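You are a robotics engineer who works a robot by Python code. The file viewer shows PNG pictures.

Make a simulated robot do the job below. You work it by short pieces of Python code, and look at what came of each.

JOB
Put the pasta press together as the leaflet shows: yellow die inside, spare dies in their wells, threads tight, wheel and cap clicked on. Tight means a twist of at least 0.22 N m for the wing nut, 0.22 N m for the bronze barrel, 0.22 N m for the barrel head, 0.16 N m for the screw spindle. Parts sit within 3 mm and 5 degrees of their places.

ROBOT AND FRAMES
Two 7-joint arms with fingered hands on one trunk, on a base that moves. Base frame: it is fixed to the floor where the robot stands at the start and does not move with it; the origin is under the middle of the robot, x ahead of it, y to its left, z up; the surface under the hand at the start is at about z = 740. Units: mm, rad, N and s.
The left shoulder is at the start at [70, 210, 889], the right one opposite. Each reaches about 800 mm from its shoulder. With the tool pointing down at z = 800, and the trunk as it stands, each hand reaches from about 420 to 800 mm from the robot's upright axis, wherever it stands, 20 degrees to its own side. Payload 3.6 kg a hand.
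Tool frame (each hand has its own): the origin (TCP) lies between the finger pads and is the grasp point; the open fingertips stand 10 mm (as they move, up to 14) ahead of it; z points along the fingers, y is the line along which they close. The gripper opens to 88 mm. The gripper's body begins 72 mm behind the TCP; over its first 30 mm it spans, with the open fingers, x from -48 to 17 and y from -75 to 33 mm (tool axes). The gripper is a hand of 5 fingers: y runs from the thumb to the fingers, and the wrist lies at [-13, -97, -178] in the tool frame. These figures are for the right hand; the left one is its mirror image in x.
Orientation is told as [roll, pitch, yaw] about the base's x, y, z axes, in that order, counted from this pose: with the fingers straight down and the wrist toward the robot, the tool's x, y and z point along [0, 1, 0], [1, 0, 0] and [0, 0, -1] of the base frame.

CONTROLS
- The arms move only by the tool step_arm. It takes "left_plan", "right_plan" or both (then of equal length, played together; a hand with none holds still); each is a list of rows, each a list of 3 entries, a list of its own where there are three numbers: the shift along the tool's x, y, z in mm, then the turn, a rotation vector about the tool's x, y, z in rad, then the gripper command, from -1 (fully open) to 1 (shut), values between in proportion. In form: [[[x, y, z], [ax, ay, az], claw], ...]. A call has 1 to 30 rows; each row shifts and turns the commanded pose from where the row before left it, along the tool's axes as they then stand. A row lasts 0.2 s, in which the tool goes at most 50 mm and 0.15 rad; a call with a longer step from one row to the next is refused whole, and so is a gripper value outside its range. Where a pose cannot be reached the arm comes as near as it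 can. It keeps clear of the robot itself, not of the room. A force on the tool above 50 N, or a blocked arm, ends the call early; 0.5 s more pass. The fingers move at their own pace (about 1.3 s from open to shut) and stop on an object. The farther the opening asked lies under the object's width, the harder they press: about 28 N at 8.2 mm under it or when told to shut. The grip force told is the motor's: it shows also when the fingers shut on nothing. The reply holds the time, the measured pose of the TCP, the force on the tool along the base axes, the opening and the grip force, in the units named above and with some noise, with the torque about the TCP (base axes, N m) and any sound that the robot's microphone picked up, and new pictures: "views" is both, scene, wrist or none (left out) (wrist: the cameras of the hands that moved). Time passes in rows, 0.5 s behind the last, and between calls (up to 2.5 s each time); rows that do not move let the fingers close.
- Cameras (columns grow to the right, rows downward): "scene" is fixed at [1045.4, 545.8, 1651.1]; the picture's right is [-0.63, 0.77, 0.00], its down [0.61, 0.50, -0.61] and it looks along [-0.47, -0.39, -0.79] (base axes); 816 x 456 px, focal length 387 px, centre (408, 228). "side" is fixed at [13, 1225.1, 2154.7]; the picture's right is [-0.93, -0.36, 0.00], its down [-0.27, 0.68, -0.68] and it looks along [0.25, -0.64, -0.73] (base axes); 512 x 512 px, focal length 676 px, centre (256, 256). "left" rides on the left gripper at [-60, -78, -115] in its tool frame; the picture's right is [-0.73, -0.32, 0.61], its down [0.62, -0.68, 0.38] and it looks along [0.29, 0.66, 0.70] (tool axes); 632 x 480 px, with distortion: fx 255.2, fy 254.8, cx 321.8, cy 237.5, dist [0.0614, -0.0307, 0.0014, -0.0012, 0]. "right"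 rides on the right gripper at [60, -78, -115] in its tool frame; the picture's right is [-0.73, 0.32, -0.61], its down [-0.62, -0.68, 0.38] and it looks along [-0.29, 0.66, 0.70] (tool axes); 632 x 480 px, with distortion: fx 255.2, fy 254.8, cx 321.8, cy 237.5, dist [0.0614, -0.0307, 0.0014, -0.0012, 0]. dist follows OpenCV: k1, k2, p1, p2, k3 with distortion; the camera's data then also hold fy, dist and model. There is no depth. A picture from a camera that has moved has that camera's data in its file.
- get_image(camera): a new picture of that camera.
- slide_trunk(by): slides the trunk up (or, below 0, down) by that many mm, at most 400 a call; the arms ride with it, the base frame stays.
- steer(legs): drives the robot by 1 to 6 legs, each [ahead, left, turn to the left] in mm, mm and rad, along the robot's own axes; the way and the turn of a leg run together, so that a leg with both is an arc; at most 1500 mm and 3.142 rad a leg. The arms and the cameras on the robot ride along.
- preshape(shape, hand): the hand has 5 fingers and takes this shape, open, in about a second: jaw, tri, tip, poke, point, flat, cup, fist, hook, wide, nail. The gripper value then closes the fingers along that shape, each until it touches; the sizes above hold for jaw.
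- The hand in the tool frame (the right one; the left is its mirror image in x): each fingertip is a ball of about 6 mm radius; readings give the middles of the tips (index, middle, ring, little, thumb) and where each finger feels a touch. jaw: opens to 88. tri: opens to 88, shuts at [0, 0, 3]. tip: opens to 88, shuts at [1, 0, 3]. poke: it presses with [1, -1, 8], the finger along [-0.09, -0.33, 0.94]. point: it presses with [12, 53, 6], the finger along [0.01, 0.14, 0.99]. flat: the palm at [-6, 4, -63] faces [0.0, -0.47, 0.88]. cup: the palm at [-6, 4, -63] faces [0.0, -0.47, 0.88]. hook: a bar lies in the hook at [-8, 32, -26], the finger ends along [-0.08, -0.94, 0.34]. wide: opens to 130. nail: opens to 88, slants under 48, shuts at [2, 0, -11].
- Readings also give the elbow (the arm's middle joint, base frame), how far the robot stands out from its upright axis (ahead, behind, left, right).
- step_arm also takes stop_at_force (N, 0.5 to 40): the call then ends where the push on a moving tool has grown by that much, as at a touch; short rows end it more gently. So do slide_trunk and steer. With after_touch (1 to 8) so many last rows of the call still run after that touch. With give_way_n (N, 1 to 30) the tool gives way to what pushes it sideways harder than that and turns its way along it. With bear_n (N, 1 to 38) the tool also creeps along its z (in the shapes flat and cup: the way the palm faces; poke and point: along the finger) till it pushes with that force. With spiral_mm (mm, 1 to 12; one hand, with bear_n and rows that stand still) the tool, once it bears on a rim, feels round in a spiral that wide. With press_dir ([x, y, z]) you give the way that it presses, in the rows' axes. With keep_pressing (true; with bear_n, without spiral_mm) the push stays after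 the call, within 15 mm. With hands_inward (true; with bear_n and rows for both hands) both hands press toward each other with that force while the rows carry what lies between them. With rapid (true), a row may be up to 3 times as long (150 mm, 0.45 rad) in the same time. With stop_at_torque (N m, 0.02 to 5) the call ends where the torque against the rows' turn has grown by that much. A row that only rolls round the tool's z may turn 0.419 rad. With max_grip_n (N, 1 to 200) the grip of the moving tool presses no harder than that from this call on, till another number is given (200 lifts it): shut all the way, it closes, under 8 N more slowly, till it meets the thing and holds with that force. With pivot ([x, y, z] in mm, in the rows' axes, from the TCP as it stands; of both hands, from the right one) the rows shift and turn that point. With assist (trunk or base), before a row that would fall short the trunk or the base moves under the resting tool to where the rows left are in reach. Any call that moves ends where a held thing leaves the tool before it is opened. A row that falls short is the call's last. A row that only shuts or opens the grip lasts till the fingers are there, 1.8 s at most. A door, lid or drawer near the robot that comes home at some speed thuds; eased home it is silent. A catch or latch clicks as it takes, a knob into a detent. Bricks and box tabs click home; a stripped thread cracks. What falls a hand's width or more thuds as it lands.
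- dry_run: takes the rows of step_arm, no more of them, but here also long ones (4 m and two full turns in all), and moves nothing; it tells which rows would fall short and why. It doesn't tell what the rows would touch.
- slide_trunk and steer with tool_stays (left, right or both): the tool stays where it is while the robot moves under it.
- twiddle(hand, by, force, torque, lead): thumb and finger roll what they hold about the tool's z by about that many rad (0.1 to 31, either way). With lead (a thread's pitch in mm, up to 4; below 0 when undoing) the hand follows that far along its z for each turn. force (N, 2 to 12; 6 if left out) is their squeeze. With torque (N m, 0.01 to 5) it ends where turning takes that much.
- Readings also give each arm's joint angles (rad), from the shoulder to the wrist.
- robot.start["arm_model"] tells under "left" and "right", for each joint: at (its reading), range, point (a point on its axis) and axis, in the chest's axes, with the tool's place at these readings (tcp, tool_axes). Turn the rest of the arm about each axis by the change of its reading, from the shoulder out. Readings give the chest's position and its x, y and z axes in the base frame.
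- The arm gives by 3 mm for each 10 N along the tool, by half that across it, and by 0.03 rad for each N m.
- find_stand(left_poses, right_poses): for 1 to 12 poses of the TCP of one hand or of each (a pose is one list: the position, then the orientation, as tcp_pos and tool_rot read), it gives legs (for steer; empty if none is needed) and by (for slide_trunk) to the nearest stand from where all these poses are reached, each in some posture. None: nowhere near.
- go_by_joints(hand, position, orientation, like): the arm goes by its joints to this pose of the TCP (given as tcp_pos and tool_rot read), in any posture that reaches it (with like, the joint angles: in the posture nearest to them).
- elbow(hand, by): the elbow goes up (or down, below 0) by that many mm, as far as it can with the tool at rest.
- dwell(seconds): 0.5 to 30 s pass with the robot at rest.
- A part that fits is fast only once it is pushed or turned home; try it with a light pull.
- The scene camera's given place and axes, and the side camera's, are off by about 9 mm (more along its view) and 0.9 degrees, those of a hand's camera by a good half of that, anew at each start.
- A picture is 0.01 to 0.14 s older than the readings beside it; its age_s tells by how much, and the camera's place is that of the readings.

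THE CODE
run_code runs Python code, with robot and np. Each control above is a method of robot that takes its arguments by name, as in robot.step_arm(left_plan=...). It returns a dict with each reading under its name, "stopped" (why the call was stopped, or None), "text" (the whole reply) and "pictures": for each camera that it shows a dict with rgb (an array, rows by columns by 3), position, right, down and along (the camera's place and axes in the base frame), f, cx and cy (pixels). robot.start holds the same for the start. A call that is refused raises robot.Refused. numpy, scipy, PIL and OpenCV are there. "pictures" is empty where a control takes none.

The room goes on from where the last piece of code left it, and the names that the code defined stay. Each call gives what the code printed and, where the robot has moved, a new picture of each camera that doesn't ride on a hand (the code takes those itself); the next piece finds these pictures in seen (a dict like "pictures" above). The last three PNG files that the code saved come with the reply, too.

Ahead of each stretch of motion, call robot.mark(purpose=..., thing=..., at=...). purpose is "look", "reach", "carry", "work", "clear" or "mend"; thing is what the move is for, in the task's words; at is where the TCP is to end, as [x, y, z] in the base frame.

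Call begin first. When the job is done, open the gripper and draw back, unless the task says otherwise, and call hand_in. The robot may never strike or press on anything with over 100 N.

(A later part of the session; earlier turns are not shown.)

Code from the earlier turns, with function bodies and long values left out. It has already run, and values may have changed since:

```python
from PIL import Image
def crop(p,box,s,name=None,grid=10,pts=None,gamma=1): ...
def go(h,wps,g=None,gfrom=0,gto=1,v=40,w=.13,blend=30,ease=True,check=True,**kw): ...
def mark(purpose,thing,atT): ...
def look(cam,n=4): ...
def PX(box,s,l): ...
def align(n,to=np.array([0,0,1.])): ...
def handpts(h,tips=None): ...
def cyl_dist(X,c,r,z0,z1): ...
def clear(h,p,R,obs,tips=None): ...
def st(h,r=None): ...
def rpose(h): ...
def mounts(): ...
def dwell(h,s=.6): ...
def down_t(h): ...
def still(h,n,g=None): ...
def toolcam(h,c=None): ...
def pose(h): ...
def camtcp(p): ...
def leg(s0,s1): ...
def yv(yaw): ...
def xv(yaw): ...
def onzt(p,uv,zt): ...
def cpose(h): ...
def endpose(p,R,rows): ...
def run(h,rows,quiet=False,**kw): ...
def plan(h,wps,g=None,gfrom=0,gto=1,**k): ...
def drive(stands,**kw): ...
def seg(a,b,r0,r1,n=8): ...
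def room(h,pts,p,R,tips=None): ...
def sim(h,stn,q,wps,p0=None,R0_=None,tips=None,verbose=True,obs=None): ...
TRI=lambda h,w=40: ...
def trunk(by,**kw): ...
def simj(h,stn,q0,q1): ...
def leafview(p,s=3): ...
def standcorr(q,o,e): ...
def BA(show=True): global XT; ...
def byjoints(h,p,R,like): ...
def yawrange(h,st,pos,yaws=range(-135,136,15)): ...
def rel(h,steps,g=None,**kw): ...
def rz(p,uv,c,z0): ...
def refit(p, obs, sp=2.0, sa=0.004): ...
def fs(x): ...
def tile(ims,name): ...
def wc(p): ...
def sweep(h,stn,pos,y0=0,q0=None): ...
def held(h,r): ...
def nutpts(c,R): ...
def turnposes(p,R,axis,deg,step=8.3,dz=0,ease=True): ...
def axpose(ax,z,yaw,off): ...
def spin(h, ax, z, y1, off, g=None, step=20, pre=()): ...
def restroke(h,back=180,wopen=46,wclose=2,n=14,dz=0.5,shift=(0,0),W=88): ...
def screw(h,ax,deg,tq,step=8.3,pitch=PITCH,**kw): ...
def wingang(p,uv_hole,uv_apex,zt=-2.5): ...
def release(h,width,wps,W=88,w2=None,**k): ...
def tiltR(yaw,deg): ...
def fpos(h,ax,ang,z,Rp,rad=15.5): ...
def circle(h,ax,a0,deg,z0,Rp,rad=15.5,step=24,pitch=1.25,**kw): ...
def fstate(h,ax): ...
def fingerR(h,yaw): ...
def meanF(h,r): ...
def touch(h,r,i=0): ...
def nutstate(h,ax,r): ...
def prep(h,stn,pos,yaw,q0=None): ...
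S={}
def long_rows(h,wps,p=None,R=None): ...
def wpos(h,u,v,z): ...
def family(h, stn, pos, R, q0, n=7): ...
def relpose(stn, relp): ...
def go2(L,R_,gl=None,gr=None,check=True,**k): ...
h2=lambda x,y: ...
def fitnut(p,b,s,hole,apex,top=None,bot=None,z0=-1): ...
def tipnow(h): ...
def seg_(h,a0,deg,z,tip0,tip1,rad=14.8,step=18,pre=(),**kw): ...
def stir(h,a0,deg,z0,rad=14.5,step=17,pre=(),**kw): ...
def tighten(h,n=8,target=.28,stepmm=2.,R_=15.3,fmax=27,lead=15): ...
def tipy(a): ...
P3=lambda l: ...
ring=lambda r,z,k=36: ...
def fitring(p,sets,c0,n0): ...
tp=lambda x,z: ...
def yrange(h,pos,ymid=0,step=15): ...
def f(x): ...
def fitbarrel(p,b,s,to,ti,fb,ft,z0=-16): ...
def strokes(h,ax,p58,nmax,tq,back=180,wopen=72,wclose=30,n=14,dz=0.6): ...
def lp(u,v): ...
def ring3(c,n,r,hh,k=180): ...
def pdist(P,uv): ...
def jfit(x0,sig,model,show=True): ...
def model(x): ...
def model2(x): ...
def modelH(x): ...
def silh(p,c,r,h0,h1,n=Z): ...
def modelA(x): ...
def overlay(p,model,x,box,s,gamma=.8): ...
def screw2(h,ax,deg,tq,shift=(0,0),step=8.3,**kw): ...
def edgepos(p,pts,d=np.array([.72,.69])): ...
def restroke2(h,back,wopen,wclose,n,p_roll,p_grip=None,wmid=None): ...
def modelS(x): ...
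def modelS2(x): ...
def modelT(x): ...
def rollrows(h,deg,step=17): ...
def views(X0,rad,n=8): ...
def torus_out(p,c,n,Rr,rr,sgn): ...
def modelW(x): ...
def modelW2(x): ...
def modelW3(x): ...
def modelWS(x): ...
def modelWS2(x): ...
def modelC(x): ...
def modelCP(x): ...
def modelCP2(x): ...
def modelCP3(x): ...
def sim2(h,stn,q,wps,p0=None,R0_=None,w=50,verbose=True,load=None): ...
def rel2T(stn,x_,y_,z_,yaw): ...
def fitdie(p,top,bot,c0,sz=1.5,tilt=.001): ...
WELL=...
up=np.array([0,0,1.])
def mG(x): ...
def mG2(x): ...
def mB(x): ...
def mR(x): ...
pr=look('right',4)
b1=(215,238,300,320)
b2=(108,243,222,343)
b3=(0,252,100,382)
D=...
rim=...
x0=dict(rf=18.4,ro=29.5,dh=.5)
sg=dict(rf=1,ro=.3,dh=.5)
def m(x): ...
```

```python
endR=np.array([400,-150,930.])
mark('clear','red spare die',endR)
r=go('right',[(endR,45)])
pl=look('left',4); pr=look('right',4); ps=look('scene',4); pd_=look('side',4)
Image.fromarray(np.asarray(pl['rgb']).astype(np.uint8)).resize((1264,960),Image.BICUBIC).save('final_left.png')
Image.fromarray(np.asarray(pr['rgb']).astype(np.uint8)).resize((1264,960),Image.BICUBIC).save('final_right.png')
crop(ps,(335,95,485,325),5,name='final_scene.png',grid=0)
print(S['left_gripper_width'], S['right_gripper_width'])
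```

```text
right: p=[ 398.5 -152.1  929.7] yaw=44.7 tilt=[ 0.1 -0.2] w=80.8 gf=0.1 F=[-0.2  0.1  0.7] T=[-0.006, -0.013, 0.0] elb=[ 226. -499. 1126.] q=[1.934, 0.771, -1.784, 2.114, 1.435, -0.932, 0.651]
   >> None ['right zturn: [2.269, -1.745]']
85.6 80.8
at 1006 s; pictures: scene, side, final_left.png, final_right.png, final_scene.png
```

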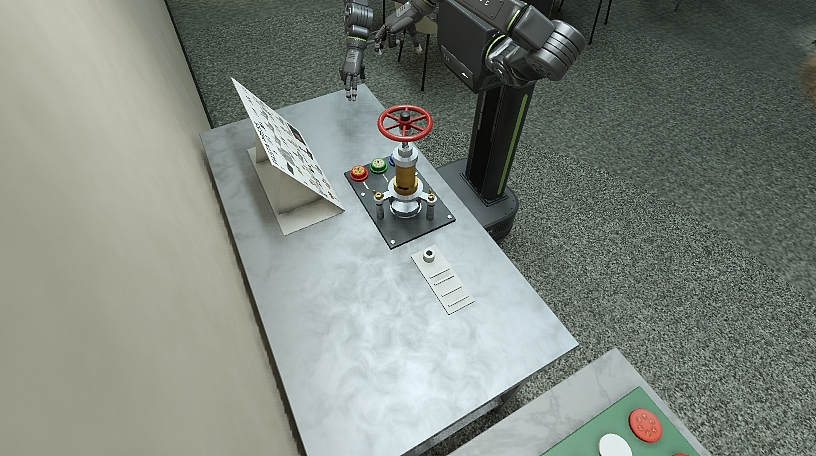

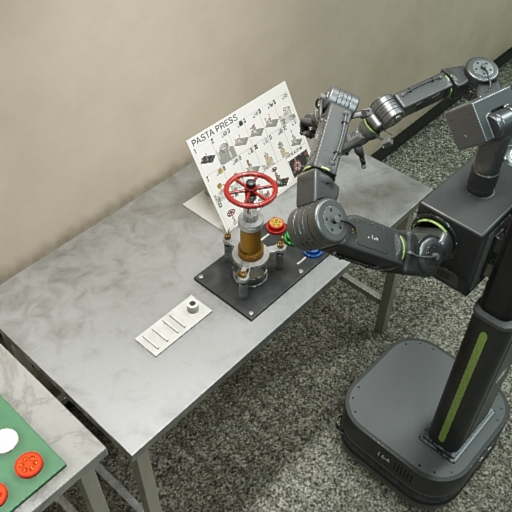

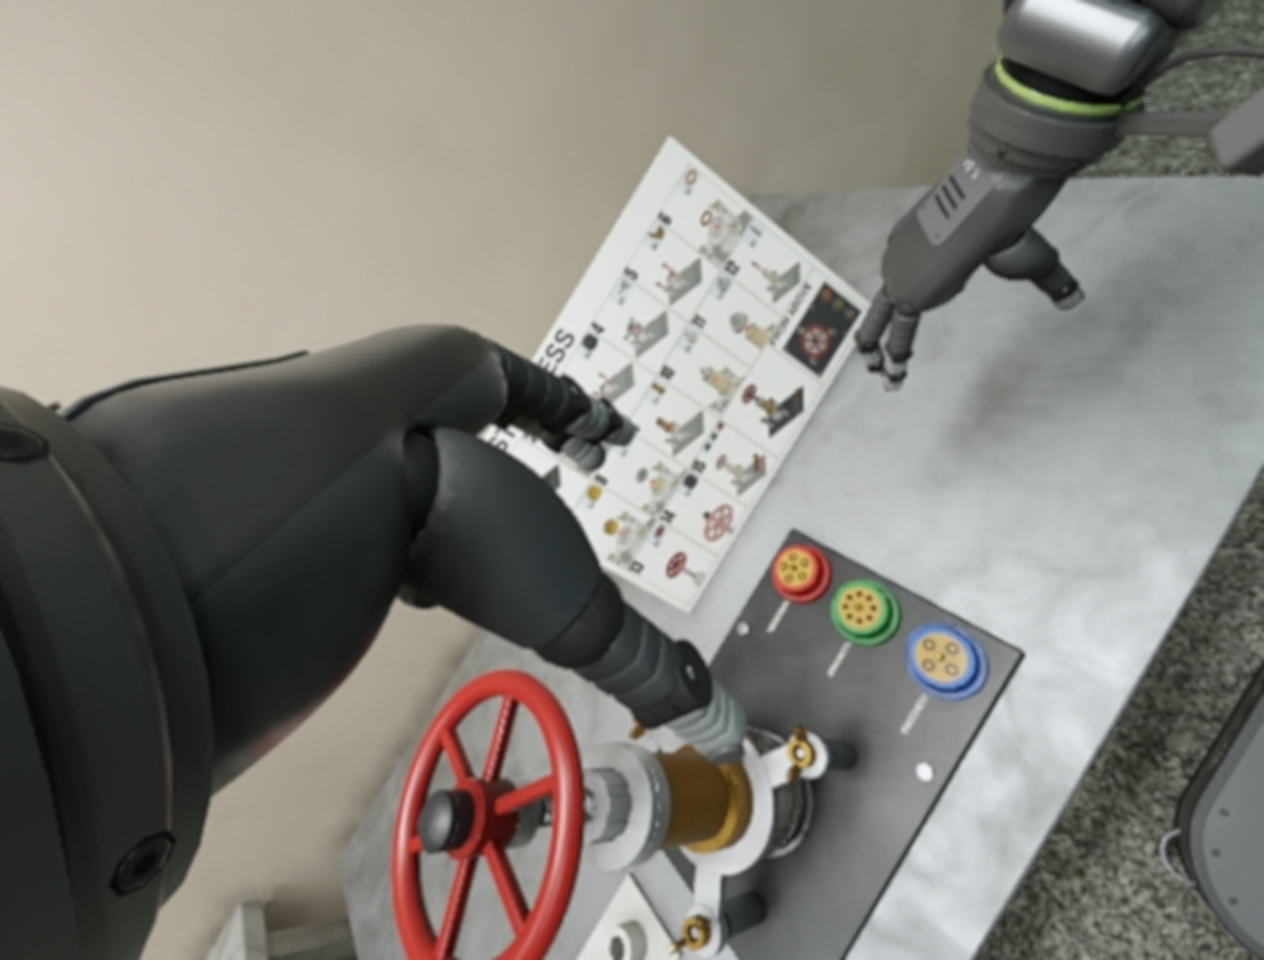

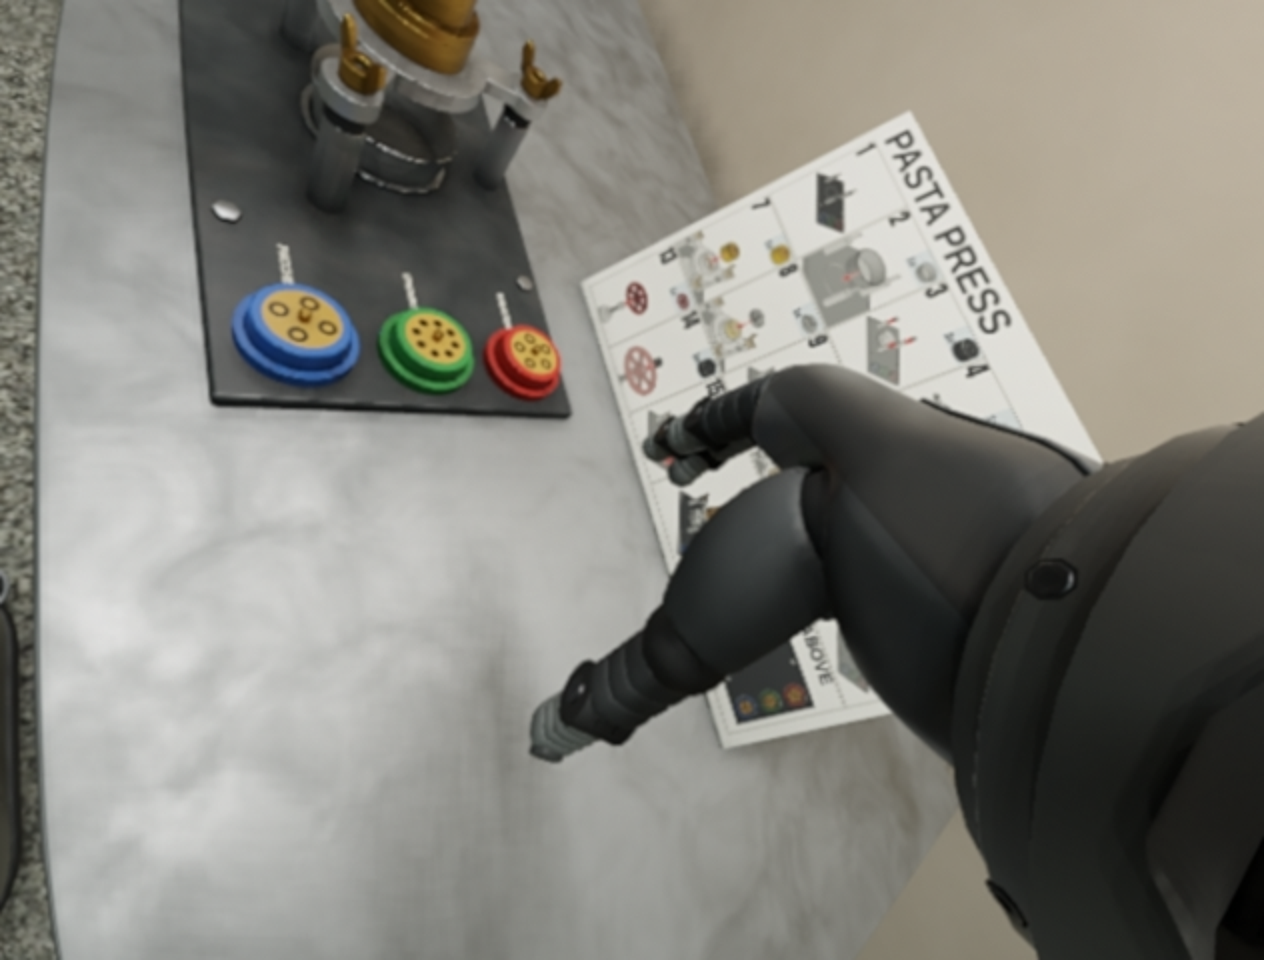

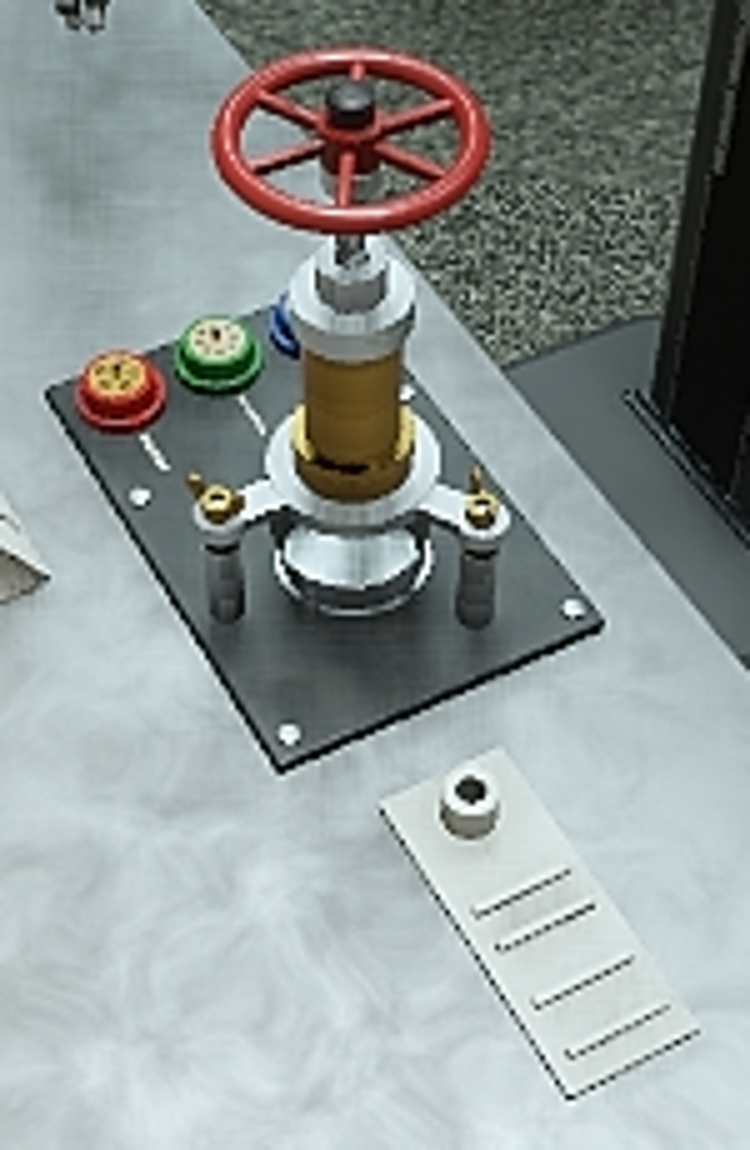

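Request:
hand_in()

```text
Handed in.
```

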